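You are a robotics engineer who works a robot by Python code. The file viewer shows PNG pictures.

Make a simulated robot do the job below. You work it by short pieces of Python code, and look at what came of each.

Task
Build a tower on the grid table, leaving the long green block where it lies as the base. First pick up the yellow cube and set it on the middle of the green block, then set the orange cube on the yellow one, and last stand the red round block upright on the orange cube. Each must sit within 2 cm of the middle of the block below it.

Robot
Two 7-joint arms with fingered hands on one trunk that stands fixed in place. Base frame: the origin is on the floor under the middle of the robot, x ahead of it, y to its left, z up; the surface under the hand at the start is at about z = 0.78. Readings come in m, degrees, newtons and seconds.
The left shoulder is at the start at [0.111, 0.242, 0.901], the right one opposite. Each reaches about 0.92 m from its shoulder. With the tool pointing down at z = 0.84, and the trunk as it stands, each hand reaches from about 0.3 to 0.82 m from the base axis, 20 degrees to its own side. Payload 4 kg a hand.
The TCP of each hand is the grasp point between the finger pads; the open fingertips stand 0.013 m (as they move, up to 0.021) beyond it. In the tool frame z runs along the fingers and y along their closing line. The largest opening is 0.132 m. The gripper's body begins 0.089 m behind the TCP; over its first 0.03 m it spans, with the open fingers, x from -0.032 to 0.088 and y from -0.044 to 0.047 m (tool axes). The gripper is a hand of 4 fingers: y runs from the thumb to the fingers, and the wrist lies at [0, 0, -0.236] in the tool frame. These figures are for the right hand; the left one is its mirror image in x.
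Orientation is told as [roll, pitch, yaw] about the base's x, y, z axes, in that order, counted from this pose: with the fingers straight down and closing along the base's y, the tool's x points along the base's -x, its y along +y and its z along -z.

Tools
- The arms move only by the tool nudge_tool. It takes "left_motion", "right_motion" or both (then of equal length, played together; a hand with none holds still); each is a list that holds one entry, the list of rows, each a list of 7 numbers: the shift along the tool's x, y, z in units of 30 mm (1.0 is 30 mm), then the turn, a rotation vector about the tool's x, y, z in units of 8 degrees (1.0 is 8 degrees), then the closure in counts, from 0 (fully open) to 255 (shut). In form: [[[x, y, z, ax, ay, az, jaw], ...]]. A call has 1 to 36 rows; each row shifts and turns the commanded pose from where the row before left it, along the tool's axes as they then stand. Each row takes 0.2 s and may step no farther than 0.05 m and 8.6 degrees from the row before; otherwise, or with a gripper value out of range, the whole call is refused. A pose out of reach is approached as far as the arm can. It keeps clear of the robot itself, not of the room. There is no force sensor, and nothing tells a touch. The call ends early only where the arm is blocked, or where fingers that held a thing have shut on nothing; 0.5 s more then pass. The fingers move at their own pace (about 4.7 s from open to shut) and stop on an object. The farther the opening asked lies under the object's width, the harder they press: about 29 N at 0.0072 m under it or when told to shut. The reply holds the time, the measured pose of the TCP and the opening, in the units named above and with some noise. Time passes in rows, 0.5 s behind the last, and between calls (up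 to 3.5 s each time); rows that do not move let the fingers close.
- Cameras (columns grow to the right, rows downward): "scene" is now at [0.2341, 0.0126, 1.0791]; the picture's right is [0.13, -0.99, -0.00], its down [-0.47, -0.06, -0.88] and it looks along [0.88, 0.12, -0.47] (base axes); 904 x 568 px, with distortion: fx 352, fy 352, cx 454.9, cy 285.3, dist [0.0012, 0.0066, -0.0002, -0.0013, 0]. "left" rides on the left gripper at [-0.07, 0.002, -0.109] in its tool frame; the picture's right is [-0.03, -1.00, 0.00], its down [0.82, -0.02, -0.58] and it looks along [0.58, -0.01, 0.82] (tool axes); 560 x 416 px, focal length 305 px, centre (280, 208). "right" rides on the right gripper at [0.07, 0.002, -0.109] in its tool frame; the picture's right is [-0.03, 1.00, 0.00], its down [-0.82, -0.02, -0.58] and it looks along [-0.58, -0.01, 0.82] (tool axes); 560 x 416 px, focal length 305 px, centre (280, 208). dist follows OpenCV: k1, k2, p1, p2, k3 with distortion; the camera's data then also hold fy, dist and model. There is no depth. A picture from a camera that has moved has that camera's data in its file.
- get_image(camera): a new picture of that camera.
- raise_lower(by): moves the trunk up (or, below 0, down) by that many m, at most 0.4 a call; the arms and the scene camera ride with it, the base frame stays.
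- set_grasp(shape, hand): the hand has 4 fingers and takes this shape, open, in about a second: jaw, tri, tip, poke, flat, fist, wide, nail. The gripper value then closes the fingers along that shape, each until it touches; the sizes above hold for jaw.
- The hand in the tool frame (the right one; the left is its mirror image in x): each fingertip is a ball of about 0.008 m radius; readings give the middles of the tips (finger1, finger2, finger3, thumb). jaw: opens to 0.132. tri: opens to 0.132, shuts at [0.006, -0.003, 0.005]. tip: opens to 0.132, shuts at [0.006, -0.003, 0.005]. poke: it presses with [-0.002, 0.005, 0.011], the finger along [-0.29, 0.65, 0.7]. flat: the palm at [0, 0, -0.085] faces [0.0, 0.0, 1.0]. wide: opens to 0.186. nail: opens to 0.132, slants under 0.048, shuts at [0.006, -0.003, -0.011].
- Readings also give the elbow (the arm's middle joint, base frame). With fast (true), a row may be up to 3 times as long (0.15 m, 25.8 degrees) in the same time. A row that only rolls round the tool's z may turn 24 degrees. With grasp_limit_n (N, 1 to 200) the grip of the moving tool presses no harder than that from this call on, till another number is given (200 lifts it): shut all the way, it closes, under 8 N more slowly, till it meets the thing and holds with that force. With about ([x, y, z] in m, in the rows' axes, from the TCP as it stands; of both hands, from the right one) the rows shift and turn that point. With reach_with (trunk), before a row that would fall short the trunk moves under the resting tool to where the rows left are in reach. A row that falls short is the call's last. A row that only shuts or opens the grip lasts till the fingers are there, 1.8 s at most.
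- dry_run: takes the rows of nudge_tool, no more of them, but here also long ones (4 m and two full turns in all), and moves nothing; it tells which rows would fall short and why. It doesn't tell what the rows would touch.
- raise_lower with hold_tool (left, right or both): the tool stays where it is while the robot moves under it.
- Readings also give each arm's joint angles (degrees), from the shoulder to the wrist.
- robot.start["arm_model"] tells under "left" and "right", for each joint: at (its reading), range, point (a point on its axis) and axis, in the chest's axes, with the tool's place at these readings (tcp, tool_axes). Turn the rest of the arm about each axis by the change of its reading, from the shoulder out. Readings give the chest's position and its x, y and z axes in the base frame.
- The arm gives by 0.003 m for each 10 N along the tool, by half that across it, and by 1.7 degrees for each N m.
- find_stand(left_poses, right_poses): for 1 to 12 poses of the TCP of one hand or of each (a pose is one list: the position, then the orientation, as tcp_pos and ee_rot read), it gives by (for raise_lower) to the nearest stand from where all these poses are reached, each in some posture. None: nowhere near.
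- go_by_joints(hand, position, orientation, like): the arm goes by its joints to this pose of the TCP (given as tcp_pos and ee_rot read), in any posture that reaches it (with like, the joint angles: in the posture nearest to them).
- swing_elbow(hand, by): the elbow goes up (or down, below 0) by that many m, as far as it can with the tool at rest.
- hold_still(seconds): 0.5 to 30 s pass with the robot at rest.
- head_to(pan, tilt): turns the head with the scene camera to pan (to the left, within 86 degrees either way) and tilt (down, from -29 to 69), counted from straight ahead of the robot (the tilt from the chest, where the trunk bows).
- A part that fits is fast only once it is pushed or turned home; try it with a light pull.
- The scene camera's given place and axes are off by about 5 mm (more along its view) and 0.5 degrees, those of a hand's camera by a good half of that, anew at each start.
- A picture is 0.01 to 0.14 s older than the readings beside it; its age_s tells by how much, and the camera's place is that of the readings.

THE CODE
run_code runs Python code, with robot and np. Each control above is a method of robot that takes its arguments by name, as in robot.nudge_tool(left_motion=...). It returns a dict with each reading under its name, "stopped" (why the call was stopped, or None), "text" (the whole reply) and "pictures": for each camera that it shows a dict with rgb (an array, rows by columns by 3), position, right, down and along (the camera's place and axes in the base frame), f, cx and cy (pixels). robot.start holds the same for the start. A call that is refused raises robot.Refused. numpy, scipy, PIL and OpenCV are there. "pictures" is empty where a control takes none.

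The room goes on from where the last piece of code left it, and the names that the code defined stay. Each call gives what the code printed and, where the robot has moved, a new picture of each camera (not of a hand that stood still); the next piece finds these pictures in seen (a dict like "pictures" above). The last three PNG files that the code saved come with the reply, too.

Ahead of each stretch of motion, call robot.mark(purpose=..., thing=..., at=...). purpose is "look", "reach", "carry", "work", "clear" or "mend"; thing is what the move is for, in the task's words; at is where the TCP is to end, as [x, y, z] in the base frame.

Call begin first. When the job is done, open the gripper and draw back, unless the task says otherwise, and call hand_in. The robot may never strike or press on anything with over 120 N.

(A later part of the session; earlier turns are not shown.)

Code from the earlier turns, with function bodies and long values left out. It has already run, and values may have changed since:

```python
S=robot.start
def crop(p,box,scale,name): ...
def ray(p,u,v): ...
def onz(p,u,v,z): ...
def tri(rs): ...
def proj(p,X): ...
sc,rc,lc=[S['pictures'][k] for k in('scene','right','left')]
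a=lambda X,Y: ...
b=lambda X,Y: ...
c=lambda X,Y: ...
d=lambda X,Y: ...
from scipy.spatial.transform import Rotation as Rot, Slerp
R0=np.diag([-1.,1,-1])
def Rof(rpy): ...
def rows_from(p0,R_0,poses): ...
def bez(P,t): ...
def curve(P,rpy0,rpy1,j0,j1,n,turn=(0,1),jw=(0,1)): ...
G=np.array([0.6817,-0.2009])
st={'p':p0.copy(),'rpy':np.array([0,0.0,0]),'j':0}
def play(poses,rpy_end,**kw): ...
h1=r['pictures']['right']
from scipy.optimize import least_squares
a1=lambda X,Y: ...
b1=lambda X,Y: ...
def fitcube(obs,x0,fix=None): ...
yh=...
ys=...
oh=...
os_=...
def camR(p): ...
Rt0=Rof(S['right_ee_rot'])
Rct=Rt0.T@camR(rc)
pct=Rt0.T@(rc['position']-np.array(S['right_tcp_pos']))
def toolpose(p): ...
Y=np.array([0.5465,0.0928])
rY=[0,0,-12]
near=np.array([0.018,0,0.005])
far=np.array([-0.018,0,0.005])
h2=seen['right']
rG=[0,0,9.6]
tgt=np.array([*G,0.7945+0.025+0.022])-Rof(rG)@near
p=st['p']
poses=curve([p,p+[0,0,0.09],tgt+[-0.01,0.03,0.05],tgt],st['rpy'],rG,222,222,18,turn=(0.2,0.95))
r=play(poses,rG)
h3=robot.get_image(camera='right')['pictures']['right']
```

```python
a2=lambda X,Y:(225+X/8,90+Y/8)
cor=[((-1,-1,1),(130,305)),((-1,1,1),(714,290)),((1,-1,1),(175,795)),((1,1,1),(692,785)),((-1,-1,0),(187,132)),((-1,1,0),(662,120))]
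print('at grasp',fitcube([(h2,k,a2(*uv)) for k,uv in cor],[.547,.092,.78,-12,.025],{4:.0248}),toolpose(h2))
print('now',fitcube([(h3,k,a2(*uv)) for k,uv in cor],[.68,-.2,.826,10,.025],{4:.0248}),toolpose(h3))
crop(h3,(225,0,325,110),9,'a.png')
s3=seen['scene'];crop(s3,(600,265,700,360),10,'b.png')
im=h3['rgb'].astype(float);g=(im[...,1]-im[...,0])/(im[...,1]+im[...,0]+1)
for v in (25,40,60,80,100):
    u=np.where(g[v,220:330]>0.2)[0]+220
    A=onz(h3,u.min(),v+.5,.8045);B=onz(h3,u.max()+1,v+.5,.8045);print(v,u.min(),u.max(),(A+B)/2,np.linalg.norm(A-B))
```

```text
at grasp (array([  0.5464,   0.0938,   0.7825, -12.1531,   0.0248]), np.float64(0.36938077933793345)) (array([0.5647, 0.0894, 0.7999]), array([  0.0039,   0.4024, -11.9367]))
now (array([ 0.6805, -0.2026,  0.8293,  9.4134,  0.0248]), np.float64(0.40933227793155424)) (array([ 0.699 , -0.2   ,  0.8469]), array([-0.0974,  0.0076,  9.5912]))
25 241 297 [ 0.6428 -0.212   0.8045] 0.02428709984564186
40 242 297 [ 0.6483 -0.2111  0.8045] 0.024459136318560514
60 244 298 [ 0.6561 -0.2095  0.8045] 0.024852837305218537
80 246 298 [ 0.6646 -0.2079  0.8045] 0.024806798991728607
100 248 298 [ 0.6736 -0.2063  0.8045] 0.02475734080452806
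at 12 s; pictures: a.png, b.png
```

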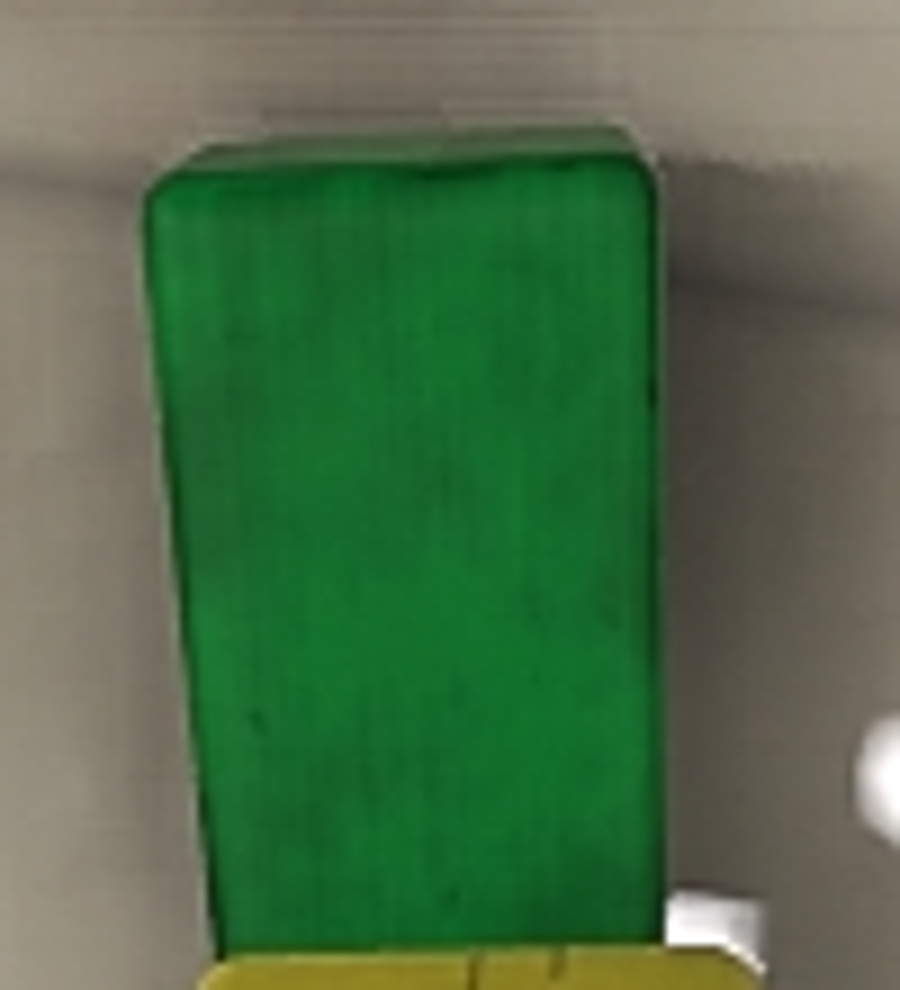

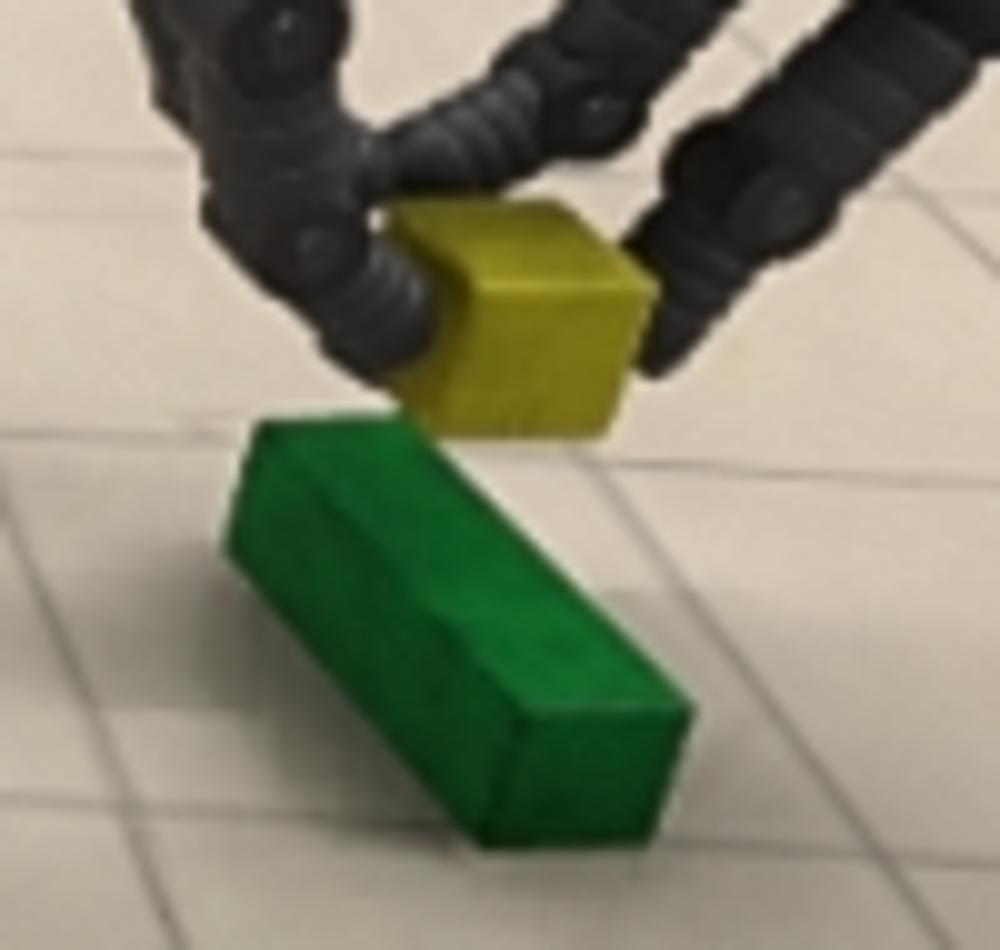

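```python
a3=lambda X,Y:(225+X/9,Y/9); b3=lambda X,Y:(600+X/10,265+Y/10)
def fitbox(obs,x0,fix):
    def full(x):
        x=np.array(x)
        for k,v in fix.items(): x[k]=v
        return x
    def res(x):
        cx,cy,z,yaw,l,w,h=full(x);R=Rot.from_euler('z',yaw,degrees=True).as_matrix()
        return np.concatenate([proj(p,np.array([cx,cy,z])+R@np.array([k[0]*l/2,k[1]*w/2,k[2]*h]))[0]-uv for p,k,uv in obs])
    o=least_squares(res,x0,x_scale=[.01,.01,.01,5,.01,.01,.01]);return full(o.x),round(float(np.sqrt(np.mean(o.fun**2))),2)
gs=[(s3,k,b3(*uv)) for k,uv in [((-1,1,1),(525,710)),((-1,-1,1),(698,706)),((1,1,1),(255,420)),((1,-1,1),(405,412)),((-1,1,0),(481,852)),((-1,-1,0),(650,848)),((1,1,0),(220,548))]]
gr=[(rc,k,b(*uv)) for k,uv in [((-1,1,1),(330,222)),((-1,-1,1),(190,243)),((1,1,1),(403,541)),((1,-1,1),(280,560)),((-1,1,0),(327,148)),((-1,-1,0),(198,171))]]
gh=[(h3,k,a3(*uv)) for k,uv in [((-1,1,1),(657,155)),((-1,-1,1),(142,180)),((-1,1,0),(625,127)),((-1,-1,0),(205,147))]]
x0=[.68,-.2,.78,10,.075,.025,.025]
for o in (gs,gr,gr+gh): print(fitbox(o,x0,{2:.78}))
print('yellow scene',fitbox(ys,[.548,.092,.78,-11,.025,.025,.025],{2:.78}))
print('yellow hand',fitbox(yh,[.548,.092,.78,-11,.025,.025,.025],{2:.78}))
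print('orange scene',fitbox(os_,[.644,.047,.78,45,.025,.025,.025],{2:.78}))
print('orange hand',fitbox(oh,[.644,.047,.78,45,.025,.025,.025],{2:.78}))
yy=[(s3,k,b3(*uv)) for k,uv in [((-1,1,1),(472,288)),((-1,-1,1),(660,285)),((1,1,1),(382,202)),((1,-1,1),(555,197)),((-1,1,0),(432,438)),((-1,-1,0),(607,438))]]
print(fitcube(yy,[.68,-.2,.826,10,.025],{2:.8268}))
```

```text
(array([ 0.6796, -0.1989,  0.78  , 10.8787,  0.0735,  0.0233,  0.0232]), 0.1)
(array([ 0.6781, -0.2019,  0.78  , 10.0661,  0.0746,  0.0239,  0.0232]), 0.13)
(array([ 0.6771, -0.2042,  0.78  , 11.7354,  0.0752,  0.0236,  0.0246]), 1.5)
yellow scene (array([  0.5483,   0.0927,   0.78  , -10.8582,   0.0253,   0.0236,
         0.0235]), 0.26)
yellow hand (array([  0.5468,   0.0919,   0.78  , -12.2681,   0.0254,   0.0251,
         0.0237]), 0.44)
orange scene (array([ 0.6451,  0.0475,  0.78  , 47.2477,  0.0229,  0.0245,  0.0235]), 0.19)
orange hand (array([ 0.6451,  0.0454,  0.78  , 44.4499,  0.0245,  0.0245,  0.0242]), 0.2)
(array([ 0.6831, -0.1956,  0.8268,  9.9397,  0.0242]), np.float64(0.2571640935120587))
at 12 s; pictures: none, as the robot has not moved
```

```python
pinch=st['p']+Rof(st['rpy'])@near
rG=[0,0,10.6]
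Gc=pinch[:2]+[-0.0033,-0.0031];print(Gc)
tgt=np.array([*Gc,0.7945+0.0250])-Rof(rG)@near
robot.mark(purpose="carry",thing="yellow cube",at=[float(x) for x in tgt])
poses=curve([st['p'],tgt+[0,0,0.014],tgt],st['rpy'],rG,222,222,6,turn=(0,0.6))
r=play(poses,rG)
h4=robot.get_image(camera='right')['pictures']['right'];crop(h4,(200,0,360,200),5,'a.png')
s4=robot.get_image(camera='scene')['pictures']['scene'];crop(s4,(600,265,700,360),10,'b.png')
```

```text
[ 0.6784 -0.204 ]
stopped None cmd [ 0.6961 -0.2007  0.8245] [ 0.   0.  10.6]
t: 13.4
right_tcp_pos: [0.6951, -0.1997, 0.824]
right_ee_rot: [-0.1, 0.1, 10.4]
right_gripper_width: 0.0197
right_shape: tip
right_fingertips: [[0.0175, 0.0183, 0.0045], [-0.0181, 0.0062, 0.0018], [-0.018, -0.0061, 0.001], [0.0181, -0.0183, 0.0047]]
right_joint angles: [130.8, 26.8, -98.9, 64.9, 106.0, -97.9, -62.5]
right_elbow: [0.4217, -0.3724, 1.0075]
right joints allow a turn about the tool's z of: [240.0, -110.0]
trunk travel left (down, up): [-0.134, 0.622]
chest position: [0.0925, 0.0003, 0.9076]
chest axes: [[0.9344, 0.0, -0.3562], [0.0, 1.0, 0.0], [0.3562, 0.0, 0.9344]]
head pan, tilt: [7.6, 27.9]
at 13 s; pictures: scene, right, a.png, b.png
```

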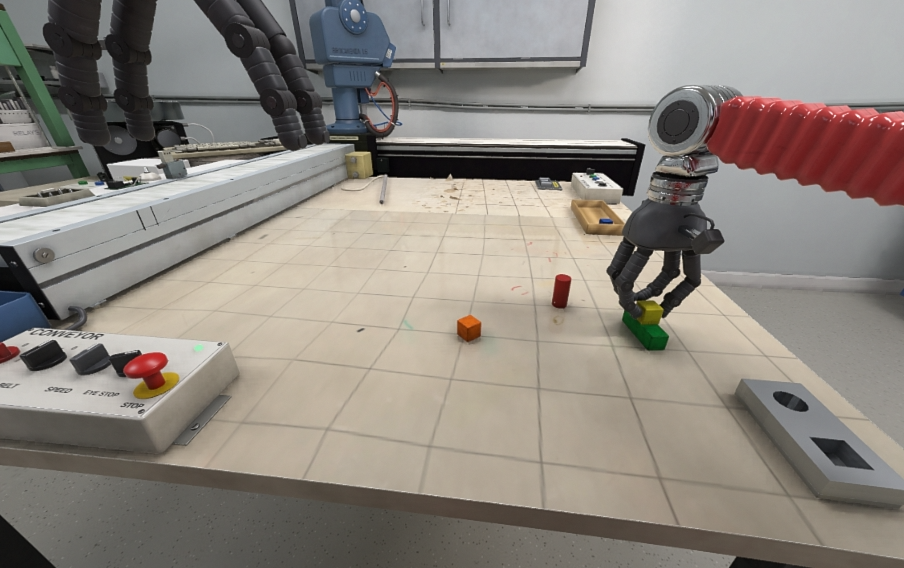

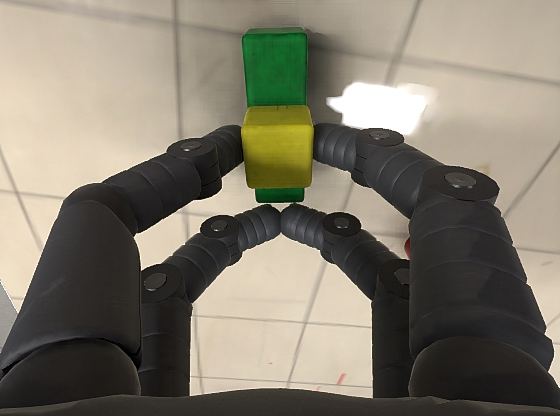

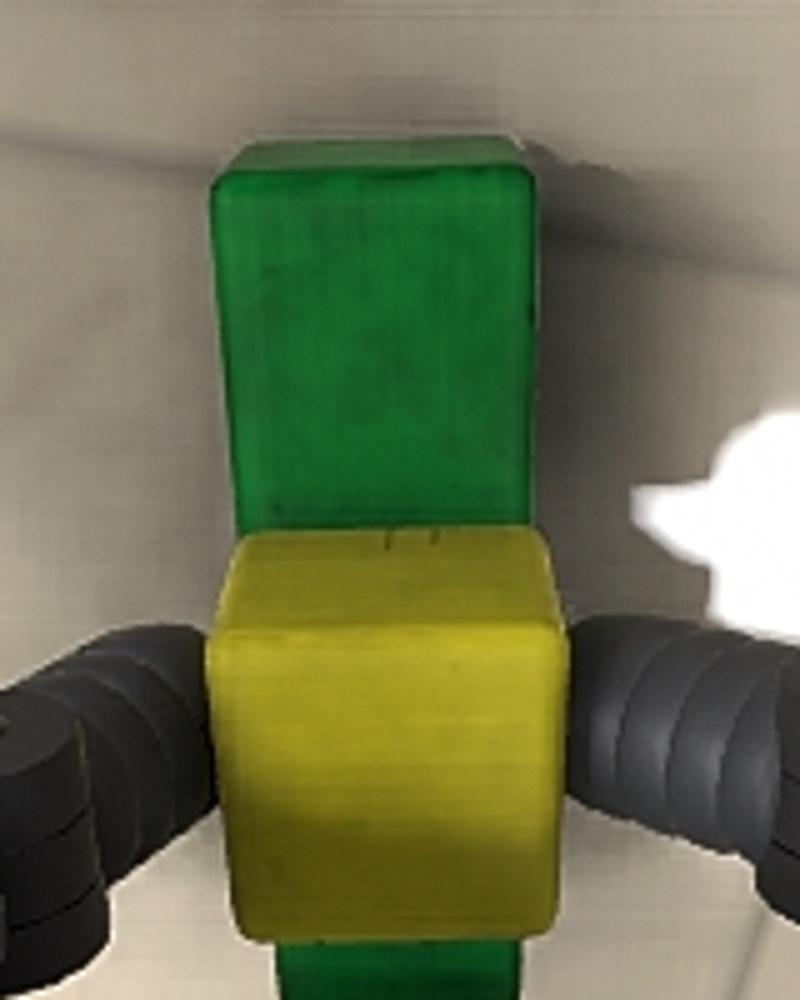

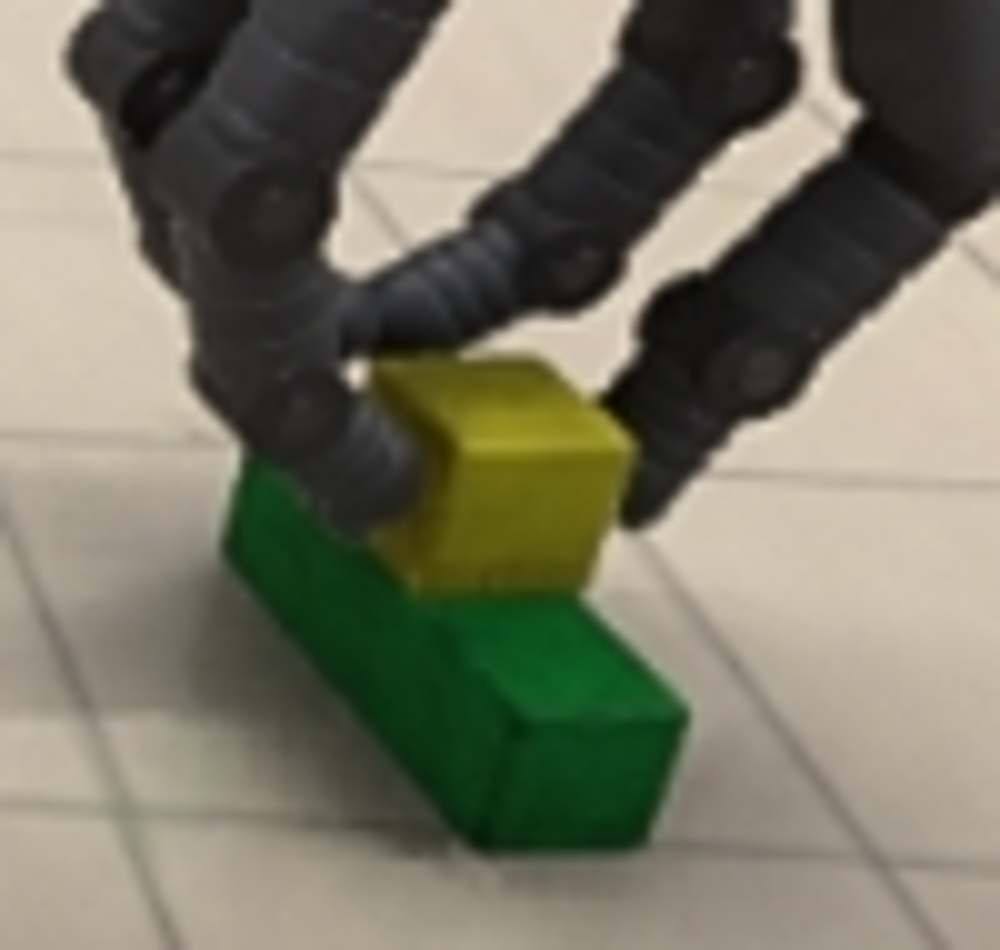

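```python
O=np.array([0.6452,0.0462]);rO=[0,0,44.6]
tgt=np.array([*O,0.7945+0.04])-Rof(rO)@near
p=st['p'].copy()
up=p+[0,0,0.035]
po1=[(p,Rof(rG),158)]+[(p+[0,0,h],Rof(rG),158) for h in (0.005,0.015,0.027,0.035)]
po2=curve([up,up+[0,0.02,0.03],tgt+[0,-0.01,0.05],tgt],rG,rO,158,158,14,turn=(0.05,0.9))
dr=robot.dry_run(right_motion=[rows_from(p,Rof(rG),po1+po2)]);print(dr['text'])
if 'every row is in reach' in dr['text']:
    robot.mark(purpose="clear",thing="yellow cube",at=[float(x) for x in up])
    r=play(po1,rG)
    if not r['stopped']:
        robot.mark(purpose="reach",thing="orange cube",at=[float(tgt[0]),float(tgt[1]),0.7995])
        r=play(po2,rO)
    h5=robot.get_image(camera='right')['pictures']['right'];crop(h5,(230,60,330,160),9,'a.png')
    s5=robot.get_image(camera='scene')['pictures']['scene'];crop(s5,(600,265,700,360),10,'b.png')
```

```text
every row is in reach
right fingertips at the last pose, as now bent (base frame): [[0.632, 0.059, 0.836], [0.666, 0.076, 0.839], [0.675, 0.067, 0.839], [0.658, 0.033, 0.835]]
stopped None cmd [ 0.6961 -0.2007  0.8595] [ 0.   0.  10.6]
t: 15.8
right_tcp_pos: [0.6955, -0.1993, 0.8616]
right_ee_rot: [0.0, 0.1, 10.4]
right_gripper_width: 0.0503
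right_shape: tip
right_fingertips: [[0.0181, 0.0333, 0.0054], [-0.0177, 0.0327, 0.0047], [-0.0177, -0.033, 0.0049], [0.0185, -0.0328, 0.0055]]
right_joint angles: [132.9, 25.0, -97.2, 60.9, 106.4, -101.8, -64.1]
right_elbow: [0.4201, -0.3631, 1.0229]
right joints allow a turn about the tool's z of: [240.0, -100.0]
trunk travel left (down, up): [-0.134, 0.622]
chest position: [0.0924, 0.0003, 0.9076]
chest axes: [[0.9345, 0.0, -0.3561], [0.0, 1.0, 0.0], [0.3561, 0.0, 0.9345]]
head pan, tilt: [7.6, 27.9]
stopped None cmd [0.658  0.0588 0.8395] [ 0.   0.  44.6]
t: 19.0
right_tcp_pos: [0.6587, 0.0592, 0.8397]
right_ee_rot: [-0.1, 0.2, 44.4]
right_gripper_width: 0.0503
right_shape: tip
right_fingertips: [[0.0181, 0.0333, 0.0054], [-0.0177, 0.0327, 0.0047], [-0.0177, -0.033, 0.0049], [0.0185, -0.0328, 0.0055]]
right_joint angles: [130.5, -5.3, -93.7, 47.0, 108.1, -99.4, -81.3]
right_elbow: [0.4424, -0.1785, 1.0136]
right joints allow a turn about the tool's z of: [260.0, -90.0]
trunk travel left (down, up): [-0.134, 0.622]
chest position: [0.0946, 0.0005, 0.906]
chest axes: [[0.9339, 0.0, -0.3577], [0.0, 1.0, -0.0001], [0.3577, 0.0001, 0.9339]]
head pan, tilt: [7.6, 27.9]
at 19 s; pictures: scene, right, a.png, b.png
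```

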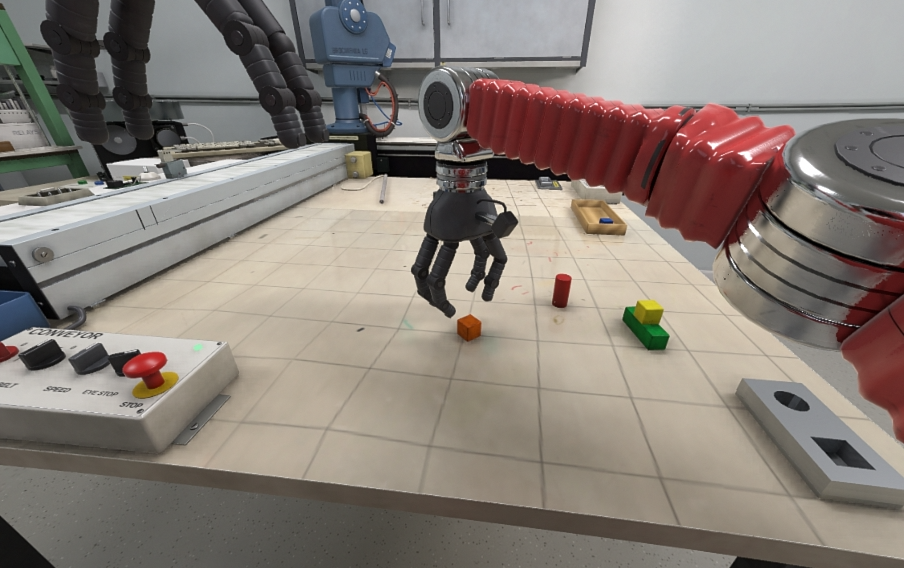

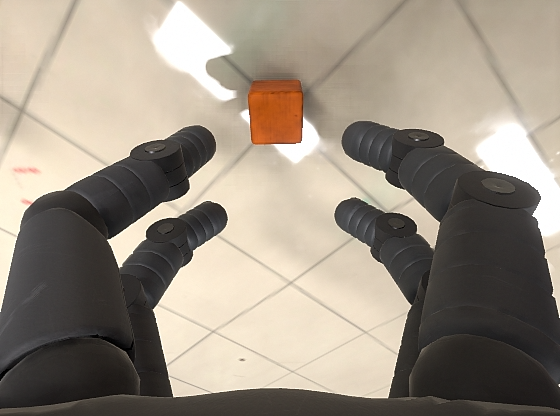

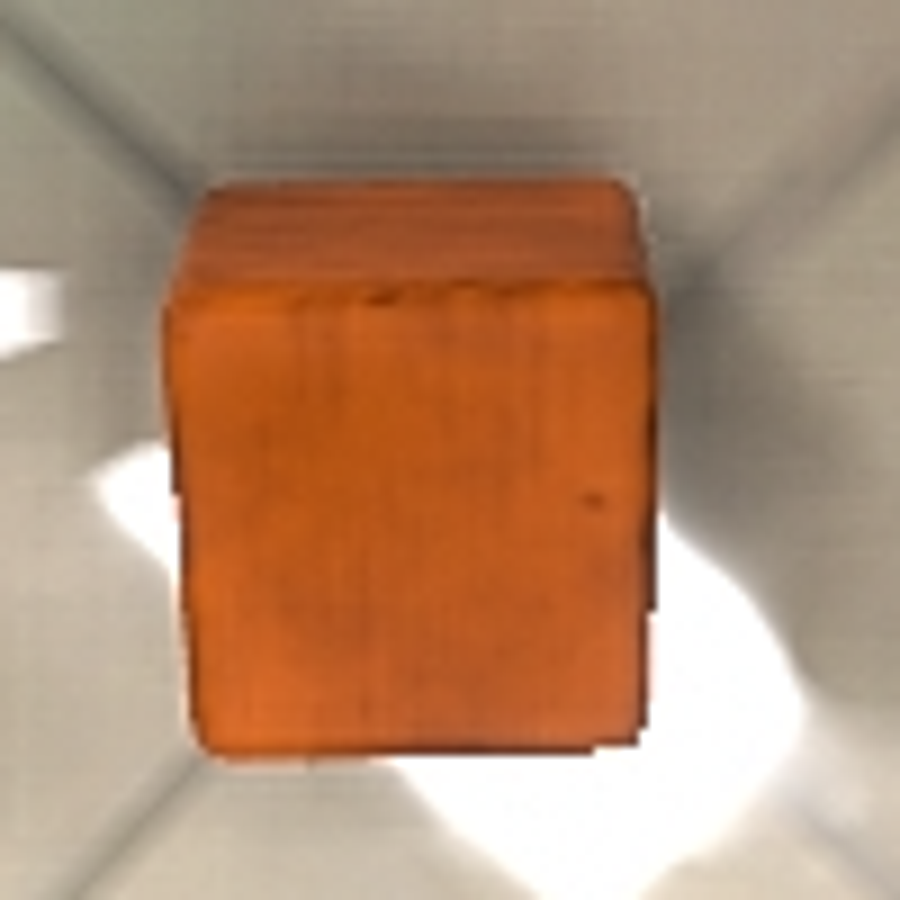

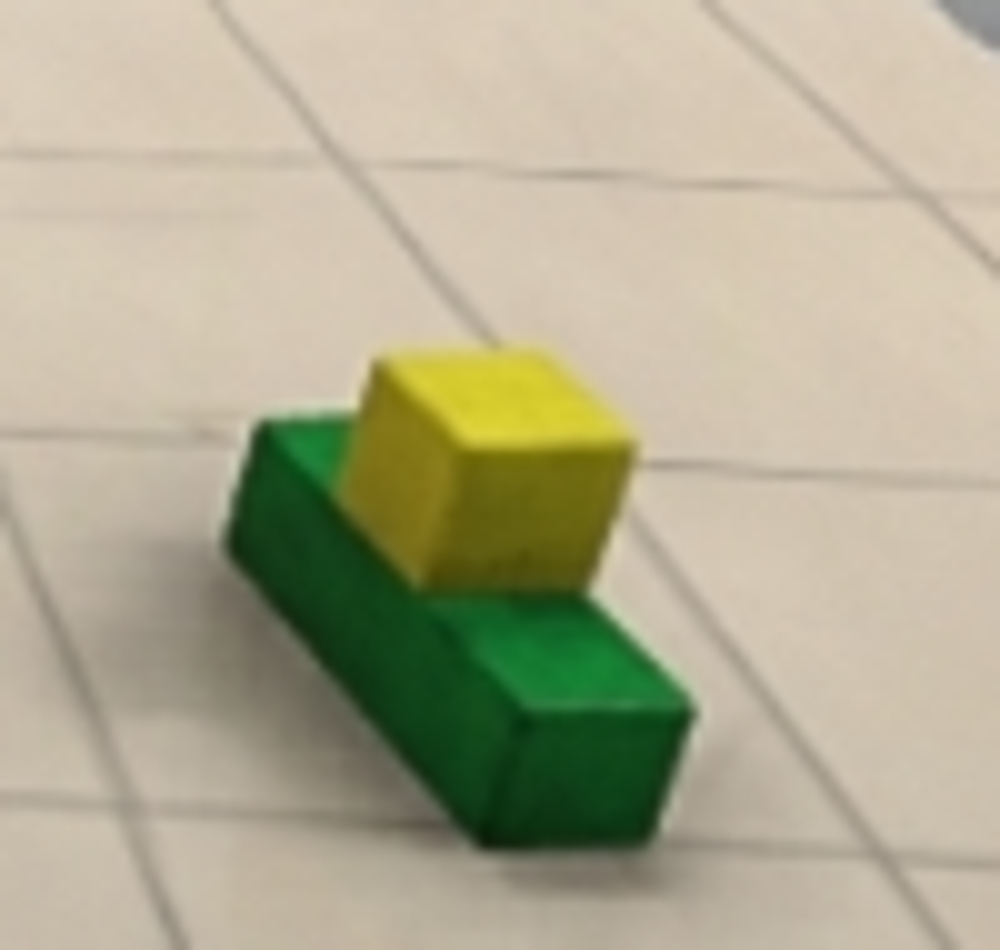

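```python
a5=lambda X,Y:(230+X/9,60+Y/9)
cor5=[((-1,-1,1),(163,295)),((-1,1,1),(659,284)),((1,-1,1),(192,762)),((1,1,1),(647,750)),((-1,-1,0),(205,185)),((-1,1,0),(633,176))]
f,e=fitcube([(h5,k,a5(*uv)) for k,uv in cor5],[.645,.046,.78,45,.025],{2:.7805})
tp,tr=toolpose(h5);pin=tp+Rof(tr)@near
dl=f[:2]-pin[:2];print(f,e,tp,tr,dl)
assert np.linalg.norm(dl)<0.006
O2=O+dl;rO=[0,0,44.6+(f[3]-tr[2])]
tgt=np.array([*O2,0.7945])-Rof(rO)@near
robot.mark(purpose="reach",thing="orange cube",at=[float(x) for x in tgt])
poses=curve([st['p'],tgt+[0,0,0.025],tgt],st['rpy'],rO,158,180,6)+[(tgt,Rof(rO),222)]
r=play(poses,rO,grasp_limit_n=10)
h6=robot.get_image(camera='right')['pictures']['right'];crop(h6,(225,90,335,200),8,'a.png')
```

```text
[ 0.6444  0.0441  0.7805 43.7977  0.0248] 0.3194094207059612 [0.6581 0.0585 0.839 ] [-0.0937  0.2062 44.3279] [-0.0008 -0.0018]
stopped None cmd [0.6574 0.0569 0.7995] [ 0.      0.     44.0698]
t: 21.9
right_tcp_pos: [0.6559, 0.0559, 0.8]
right_ee_rot: [-0.1, 0.1, 44.4]
right_gripper_width: 0.0195
right_shape: tip
right_fingertips: [[0.0177, 0.0172, 0.0045], [-0.0185, 0.0074, 0.0004], [-0.0179, -0.0061, 0.0009], [0.0177, -0.0173, 0.0046]]
right_joint angles: [127.1, -2.9, -94.1, 52.7, 105.8, -96.0, -78.5]
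right_elbow: [0.4495, -0.1935, 0.9939]
right joints allow a turn about the tool's z of: [270.0, -90.0]
trunk travel left (down, up): [-0.134, 0.622]
chest position: [0.0946, 0.0004, 0.906]
chest axes: [[0.9339, 0.0, -0.3576], [0.0, 1.0, 0.0], [0.3576, 0.0, 0.9339]]
head pan, tilt: [7.6, 27.9]
at 22 s; pictures: scene, right, a.png
```

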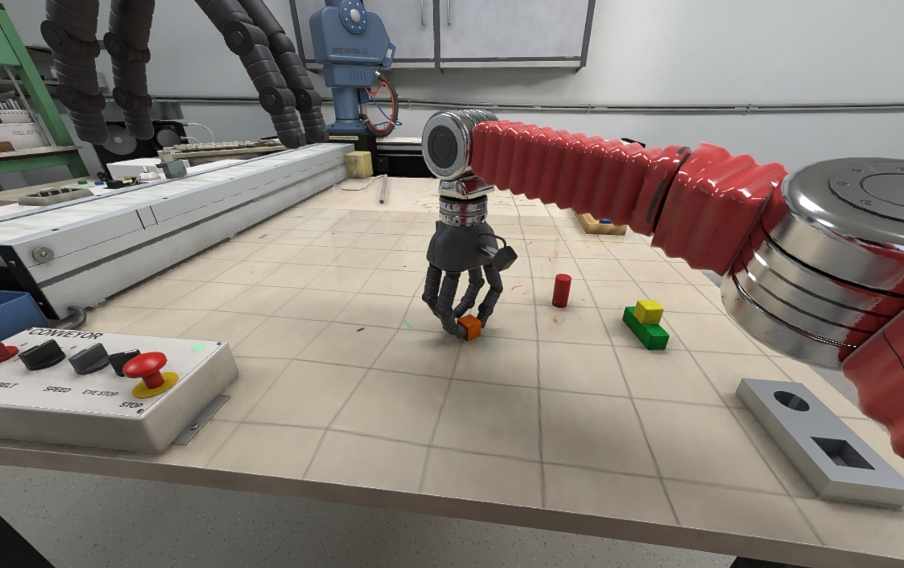

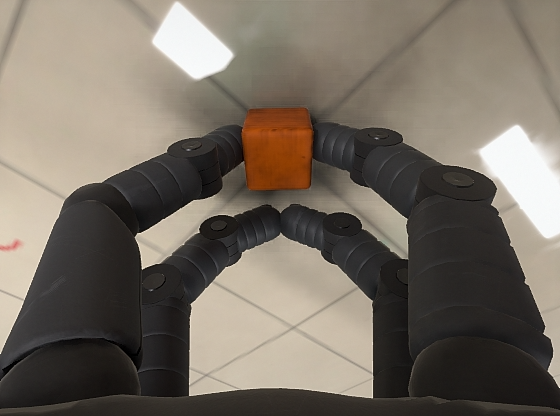

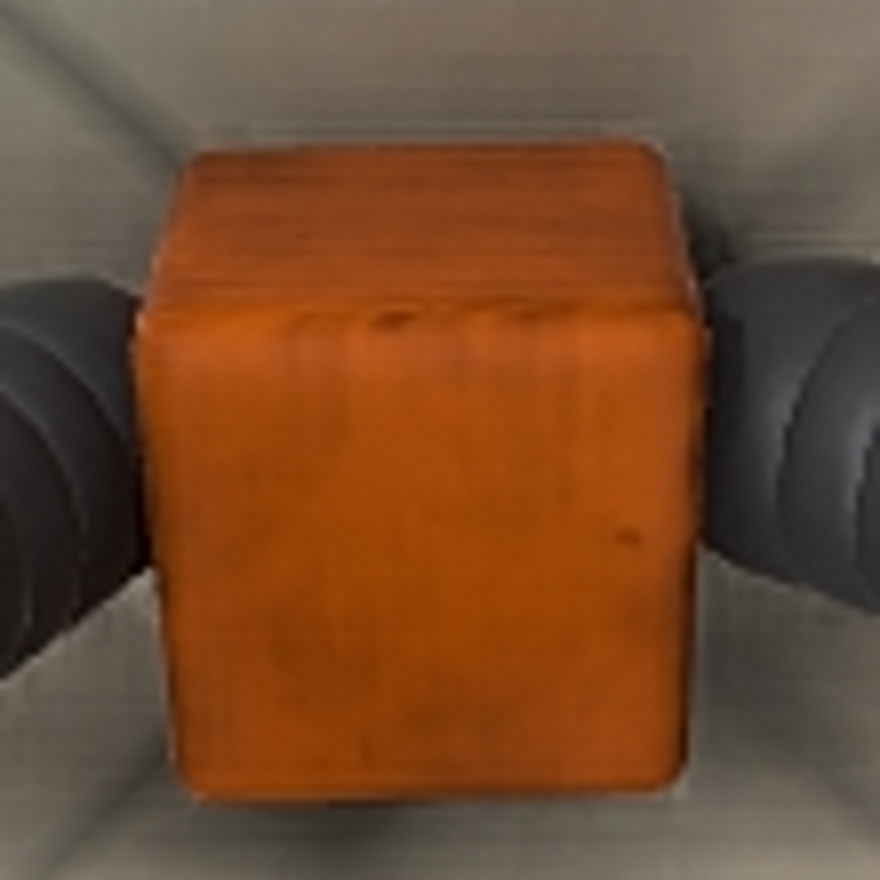

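```python
Gc2=Gc+[-0.0008,-0.0005]
tgt=np.array([*Gc2,0.7945+0.0495+0.018])-Rof(rG)@near
robot.mark(purpose="carry",thing="orange cube",at=[float(tgt[0]),float(tgt[1]),0.849])
p=st['p']
poses=curve([p,p+[0,0,0.10],tgt+[-0.005,0.03,0.04],tgt],st['rpy'],rG,222,222,17,turn=(0.15,0.92))
dr=robot.dry_run(right_motion=[rows_from(p,Rof(st['rpy']),poses)]);print(dr['text'])
if 'every row is in reach' in dr['text']:
    r=play(poses,rG)
    h7=robot.get_image(camera='right')['pictures']['right'];crop(h7,(215,0,345,200),5,'a.png')
    s7=robot.get_image(camera='scene')['pictures']['scene'];crop(s7,(600,255,700,355),10,'b.png')
```

```text
every row is in reach
right fingertips at the last pose, as now bent (base frame): [[0.674, -0.187, 0.862], [0.711, -0.191, 0.866], [0.713, -0.204, 0.866], [0.68, -0.222, 0.863]]
stopped None cmd [ 0.6953 -0.2012  0.867 ] [ 0.   0.  10.6]
t: 25.8
right_tcp_pos: [0.6946, -0.2026, 0.8666]
right_ee_rot: [-0.1, 0.2, 10.8]
right_gripper_width: 0.019
right_shape: tip
right_fingertips: [[0.0178, 0.0193, 0.0055], [-0.0176, 0.0114, 0.0037], [-0.0184, -0.0105, 0.0031], [0.0177, -0.0189, 0.0054]]
right_joint angles: [133.6, 25.0, -96.9, 60.4, 106.6, -102.7, -64.8]
right_elbow: [0.4193, -0.3625, 1.0283]
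right joints allow a turn about the tool's z of: [250.0, -100.0]
trunk travel left (down, up): [-0.134, 0.622]
chest position: [0.0945, 0.0005, 0.9061]
chest axes: [[0.9339, 0.0, -0.3574], [0.0, 1.0, -0.0002], [0.3574, 0.0001, 0.9339]]
head pan, tilt: [7.6, 27.9]
at 26 s; pictures: scene, right, a.png, b.png
```

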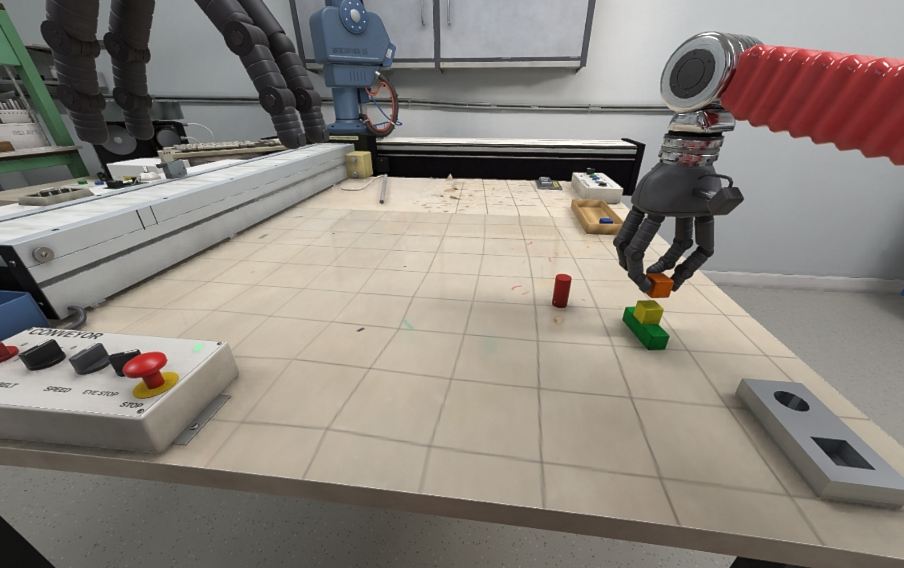

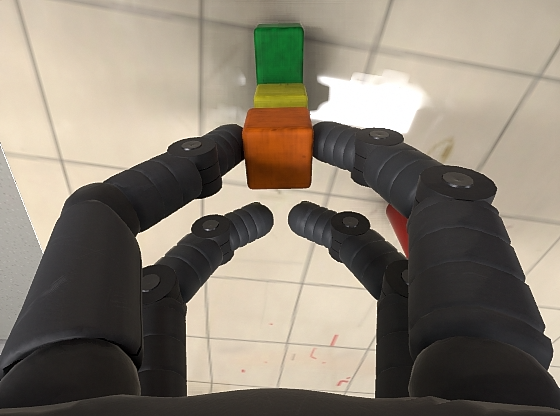

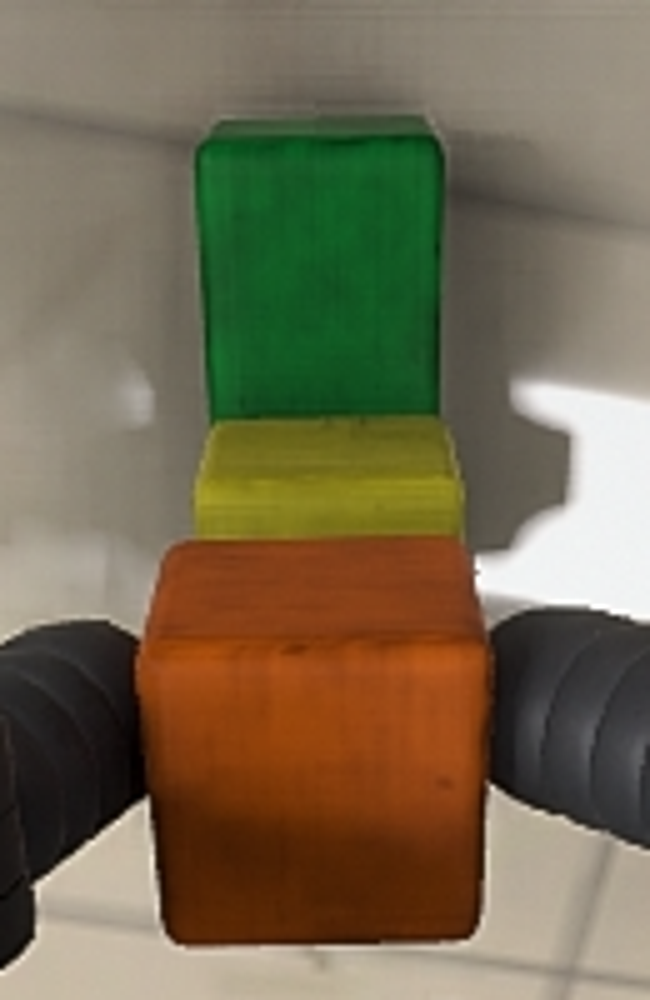

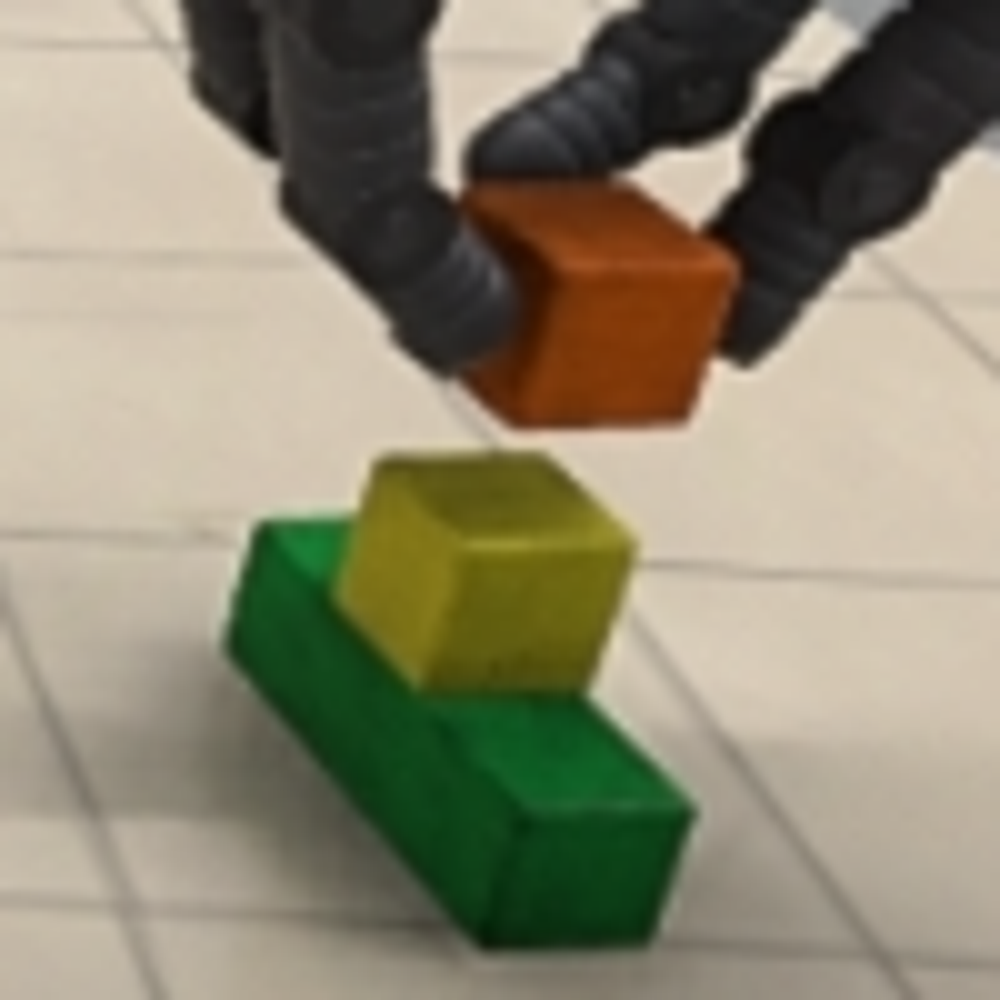

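```python
a7=lambda X,Y:(215+X/5,Y/5); b7=lambda X,Y:(600+X/10,255+Y/10)
oo=[(h7,k,a7(*uv)) for k,uv in [((-1,-1,1),(136,650)),((-1,1,1),(493,642)),((1,-1,1),(163,947)),((1,1,1),(483,943)),((-1,-1,0),(170,542)),((-1,1,0),(465,535))]]
yy=[(h7,k,a7(*uv)) for k,uv in [((-1,-1,1),(194,480)),((-1,1,1),(464,476)),((-1,-1,0),(212,420)),((-1,1,0),(447,415))]]
print(fitcube(oo,[.68,-.2,.85,10,.025],{4:.0246}));print(fitcube(oo,[.68,-.2,.85,10,.025],{2:.8485}))
print(fitcube(yy,[.68,-.2,.805,10,.025],{4:.0248}));print(fitcube(yy,[.68,-.2,.805,10,.025],{2:.806}))
oo=[(s7,k,b7(*uv)) for k,uv in [((-1,1,1),(557,268)),((-1,-1,1),(744,264)),((1,1,1),(467,182)),((1,-1,1),(632,180)),((-1,1,0),(515,431)),((-1,-1,0),(692,428))]]
yy=[(s7,k,b7(*uv)) for k,uv in [((-1,1,1),(462,545)),((-1,-1,1),(640,540)),((1,1,1),(375,456)),((1,-1,1),(541,449)),((-1,1,0),(420,693)),((-1,-1,0),(588,693)),((1,1,0),(338,598))]]
print(fitcube(oo,[.68,-.2,.85,10,.025],{2:.847}));print(fitcube(yy,[.68,-.2,.805,10,.025],{2:.8046}))
```

```text
(array([ 0.6769, -0.2057,  0.8496, 10.4545,  0.0246]), np.float64(0.42548926663382075))
(array([ 0.6773, -0.2056,  0.8485, 10.4545,  0.0248]), np.float64(0.42548926575501583))
(array([ 0.6769, -0.2047,  0.8069, 10.1889,  0.0248]), np.float64(0.2844010044462773))
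(array([ 0.6772, -0.2046,  0.806 , 10.1889,  0.0249]), np.float64(0.2844010044440929))
(array([ 0.6792, -0.1995,  0.847 , 10.5362,  0.0241]), np.float64(0.27972336383784385))
(array([ 0.68  , -0.1984,  0.8046,  9.7638,  0.0239]), np.float64(0.18202198002732986))
at 26 s; pictures: none, as the robot has not moved
```

```python
tgt=st['p']+[0.0004,0.001,-0.0181]
robot.mark(purpose="carry",thing="orange cube",at=[float(x) for x in tgt])
r=play(curve([st['p'],tgt+[0,0,0.011],tgt],rG,rG,222,222,6),rG)
h8=robot.get_image(camera='right')['pictures']['right'];crop(h8,(215,0,345,200),5,'a.png')
s8=robot.get_image(camera='scene')['pictures']['scene'];crop(s8,(540,255,700,355),8,'b.png')
print('red',onz(sc,*a(843,88),.829),onz(rc,*b(887,772),.829))
T=st['p']+Rof(rG)@near;print('tower',T)
RD=np.array([0.7495,-0.0925])
for nm,of in (('near',near),('far',far)):
  for pit in (0,-8,-12):
    rr=[0,pit,10.6];R=Rof(rr)
    W=[(st['p']+[0,0,.035],Rof(rG),158)]+[(np.array(q)-R@of,R,158) for q in ([*RD,.865],[*RD,.815],[*RD,.88],[.72,-.14,.915],[*T[:2],.91],[*T[:2],.889],[*T[:2],.94],[.6,-.22,.99])]
    print(nm,pit,robot.dry_run(right_motion=[rows_from(st['p'],Rof(rG),W)])['text'].split('\n')[0])
```

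```text
stopped None cmd [ 0.6957 -0.2002  0.8489] [ 0.   0.  10.6]
t: 27.5
right_tcp_pos: [0.6954, -0.2007, 0.8506]
right_ee_rot: [-0.1, 0.2, 10.8]
right_gripper_width: 0.0187
right_shape: tip
right_fingertips: [[0.0178, 0.0193, 0.0055], [-0.0181, 0.0102, 0.0025], [-0.0178, -0.0108, 0.0012], [0.0177, -0.0189, 0.0054]]
right_joint angles: [133.0, 25.6, -98.5, 62.3, 107.1, -100.5, -64.1]
right_elbow: [0.4221, -0.3681, 1.0218]
right joints allow a turn about the tool's z of: [240.0, -110.0]
trunk travel left (down, up): [-0.134, 0.622]
chest position: [0.0943, 0.0005, 0.9062]
chest axes: [[0.9341, 0.0, -0.3571], [0.0, 1.0, -0.0001], [0.3571, 0.0001, 0.9341]]
head pan, tilt: [7.6, 27.9]
red [ 0.7485 -0.0917  0.829 ] [ 0.7501 -0.0933  0.829 ]
tower [ 0.678  -0.2035  0.8439]
near 0 right hand would fall short: row 2, 3, 4, 5 (row 2: the arm is stretched; short by 0.032 m and 0.0 degrees; another posture of the arm reaches the last pose; with reach_with the robot looks for a place from which the rows are in reach)
near -8 every row is in reach
near -12 every row is in reach
far 0 every row is in reach
far -8 every row is in reach
far -12 every row is in reach
at 27 s; pictures: scene, right, a.png, b.png
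```

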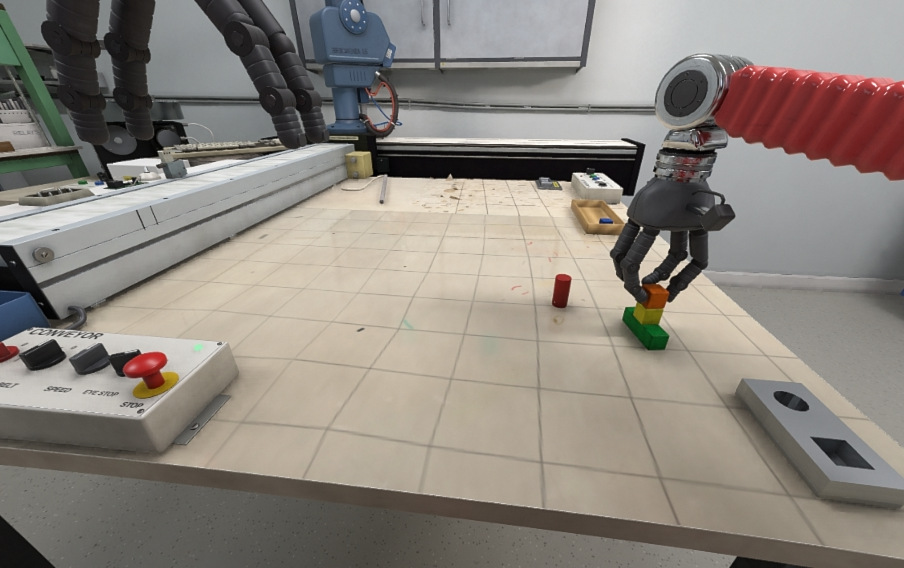

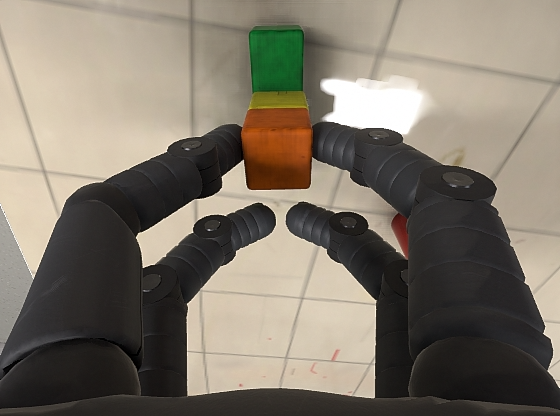

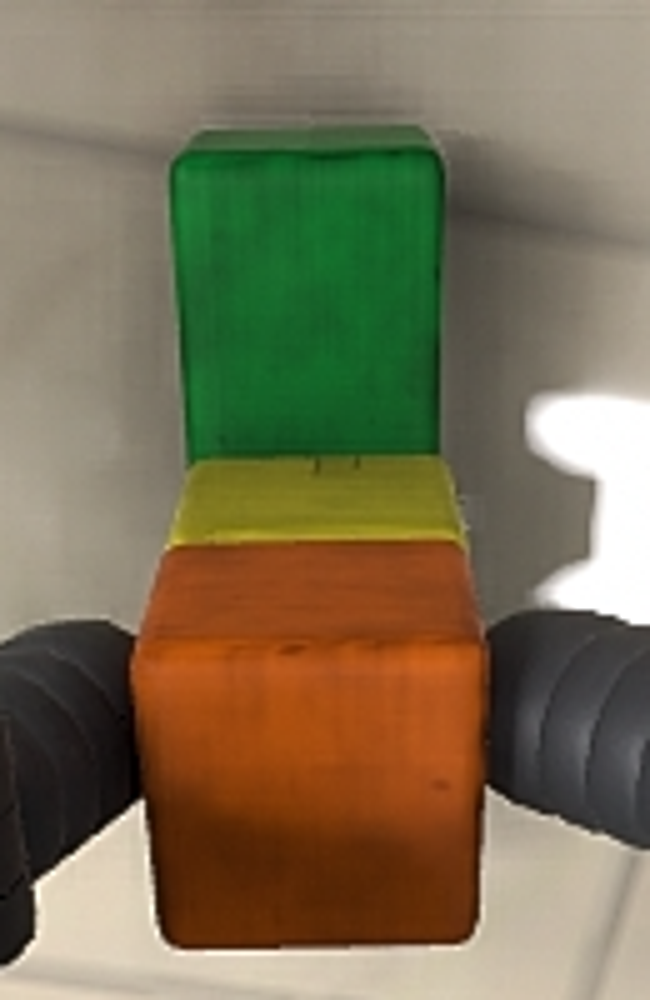

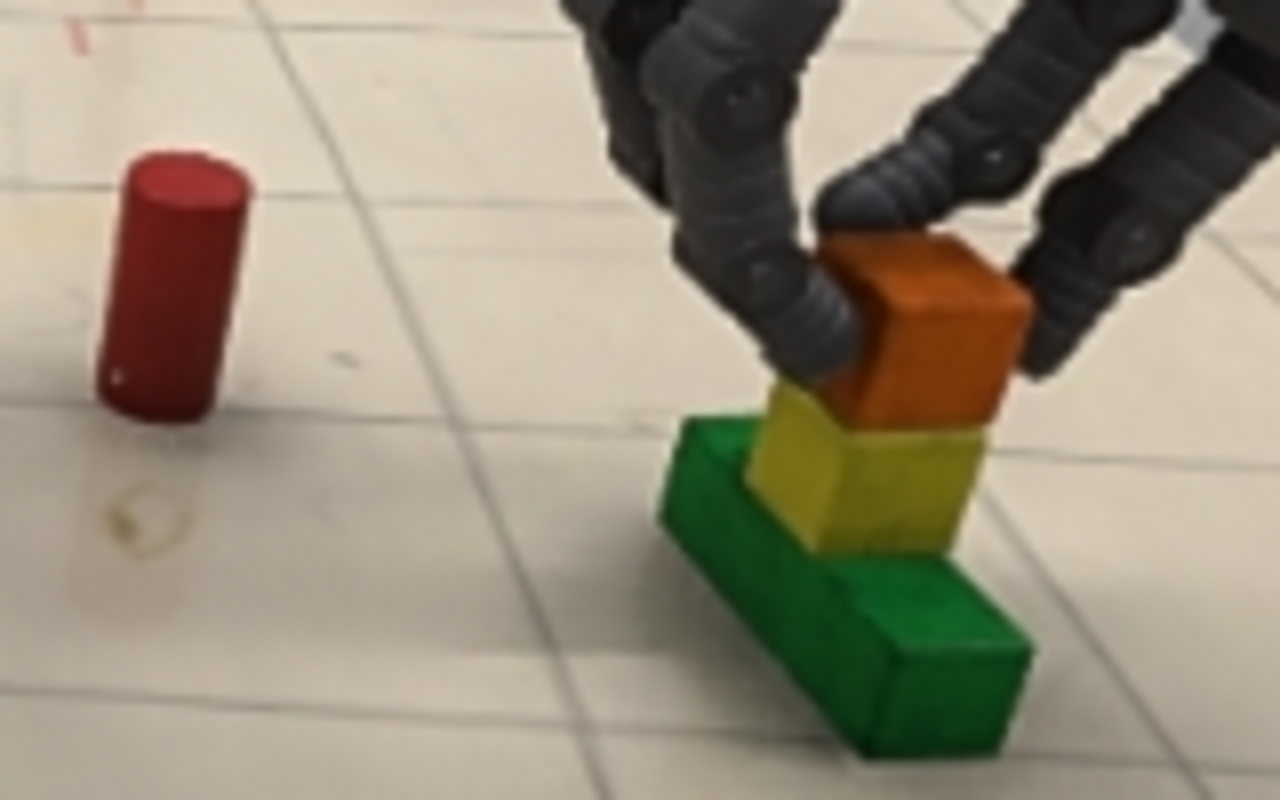

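```python
rR=[0,-12,10.6]
RD=np.array([0.7485,-0.0945])
tgt=np.array([*RD,0.852])-Rof(rR)@near
p=st['p'].copy();up=p+[0,0,0.035]
po1=[(p,Rof(rG),158)]+[(p+[0,0,h],Rof(rG),158) for h in (0.005,0.015,0.027,0.035)]
po2=curve([up,up+[0.01,0.02,0.015],tgt+[-0.005,-0.01,0.035],tgt],rG,rR,158,158,10,turn=(0,0.8))
dr=robot.dry_run(right_motion=[rows_from(p,Rof(rG),po1+po2)]);print(dr['text'])
if 'every row is in reach' in dr['text']:
    robot.mark(purpose="clear",thing="orange cube",at=[float(x) for x in up])
    r=play(po1,rG)
    if not r['stopped']:
        robot.mark(purpose="reach",thing="red round block",at=[float(tgt[0]),float(tgt[1]),0.821])
        r=play(po2,rR)
    h9=robot.get_image(camera='right')['pictures']['right'];crop(h9,(220,40,340,160),8,'a.png')
    s9=robot.get_image(camera='scene')['pictures']['scene'];crop(s9,(520,235,700,355),7,'b.png')
```

```text
every row is in reach
right fingertips at the last pose, as now bent (base frame): [[0.745, -0.076, 0.853], [0.78, -0.078, 0.863], [0.784, -0.098, 0.863], [0.752, -0.113, 0.852]]
stopped None cmd [ 0.6957 -0.2002  0.8839] [ 0.   0.  10.6]
t: 30.1
right_tcp_pos: [0.6952, -0.1995, 0.8851]
right_ee_rot: [-0.1, 0.2, 10.8]
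right_gripper_width: 0.0498
right_shape: tip
right_fingertips: [[0.0179, 0.0329, 0.0045], [-0.0182, 0.0333, 0.0051], [-0.0181, -0.0328, 0.0052], [0.0167, -0.033, 0.006]]
right_joint angles: [135.0, 23.6, -96.9, 57.7, 107.3, -104.3, -65.9]
right_elbow: [0.4179, -0.3578, 1.0348]
right joints allow a turn about the tool's z of: [250.0, -100.0]
trunk travel left (down, up): [-0.134, 0.622]
chest position: [0.0945, 0.0005, 0.9061]
chest axes: [[0.9339, -0.0001, -0.3574], [0.0, 1.0, -0.0002], [0.3574, 0.0002, 0.9339]]
head pan, tilt: [7.6, 27.9]
stopped None cmd [ 0.7648 -0.0915  0.8606] [  0.  -12.   10.6]
t: 32.4
right_tcp_pos: [0.7639, -0.0915, 0.8619]
right_ee_rot: [-0.2, -11.9, 10.9]
right_gripper_width: 0.0498
right_shape: tip
right_fingertips: [[0.0179, 0.0329, 0.0045], [-0.0182, 0.0333, 0.0051], [-0.0181, -0.0328, 0.0052], [0.0167, -0.033, 0.006]]
right_joint angles: [131.1, 9.4, -96.4, 46.3, 101.2, -90.9, -64.0]
right_elbow: [0.4424, -0.2712, 1.0205]
right joints allow a turn about the tool's z of: [240.0, -100.0]
trunk travel left (down, up): [-0.134, 0.622]
chest position: [0.0945, 0.0004, 0.9064]
chest axes: [[0.934, 0.0, -0.3572], [0.0, 1.0, 0.0], [0.3572, 0.0, 0.934]]
head pan, tilt: [7.6, 27.9]
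at 32 s; pictures: scene, right, a.png, b.png
```

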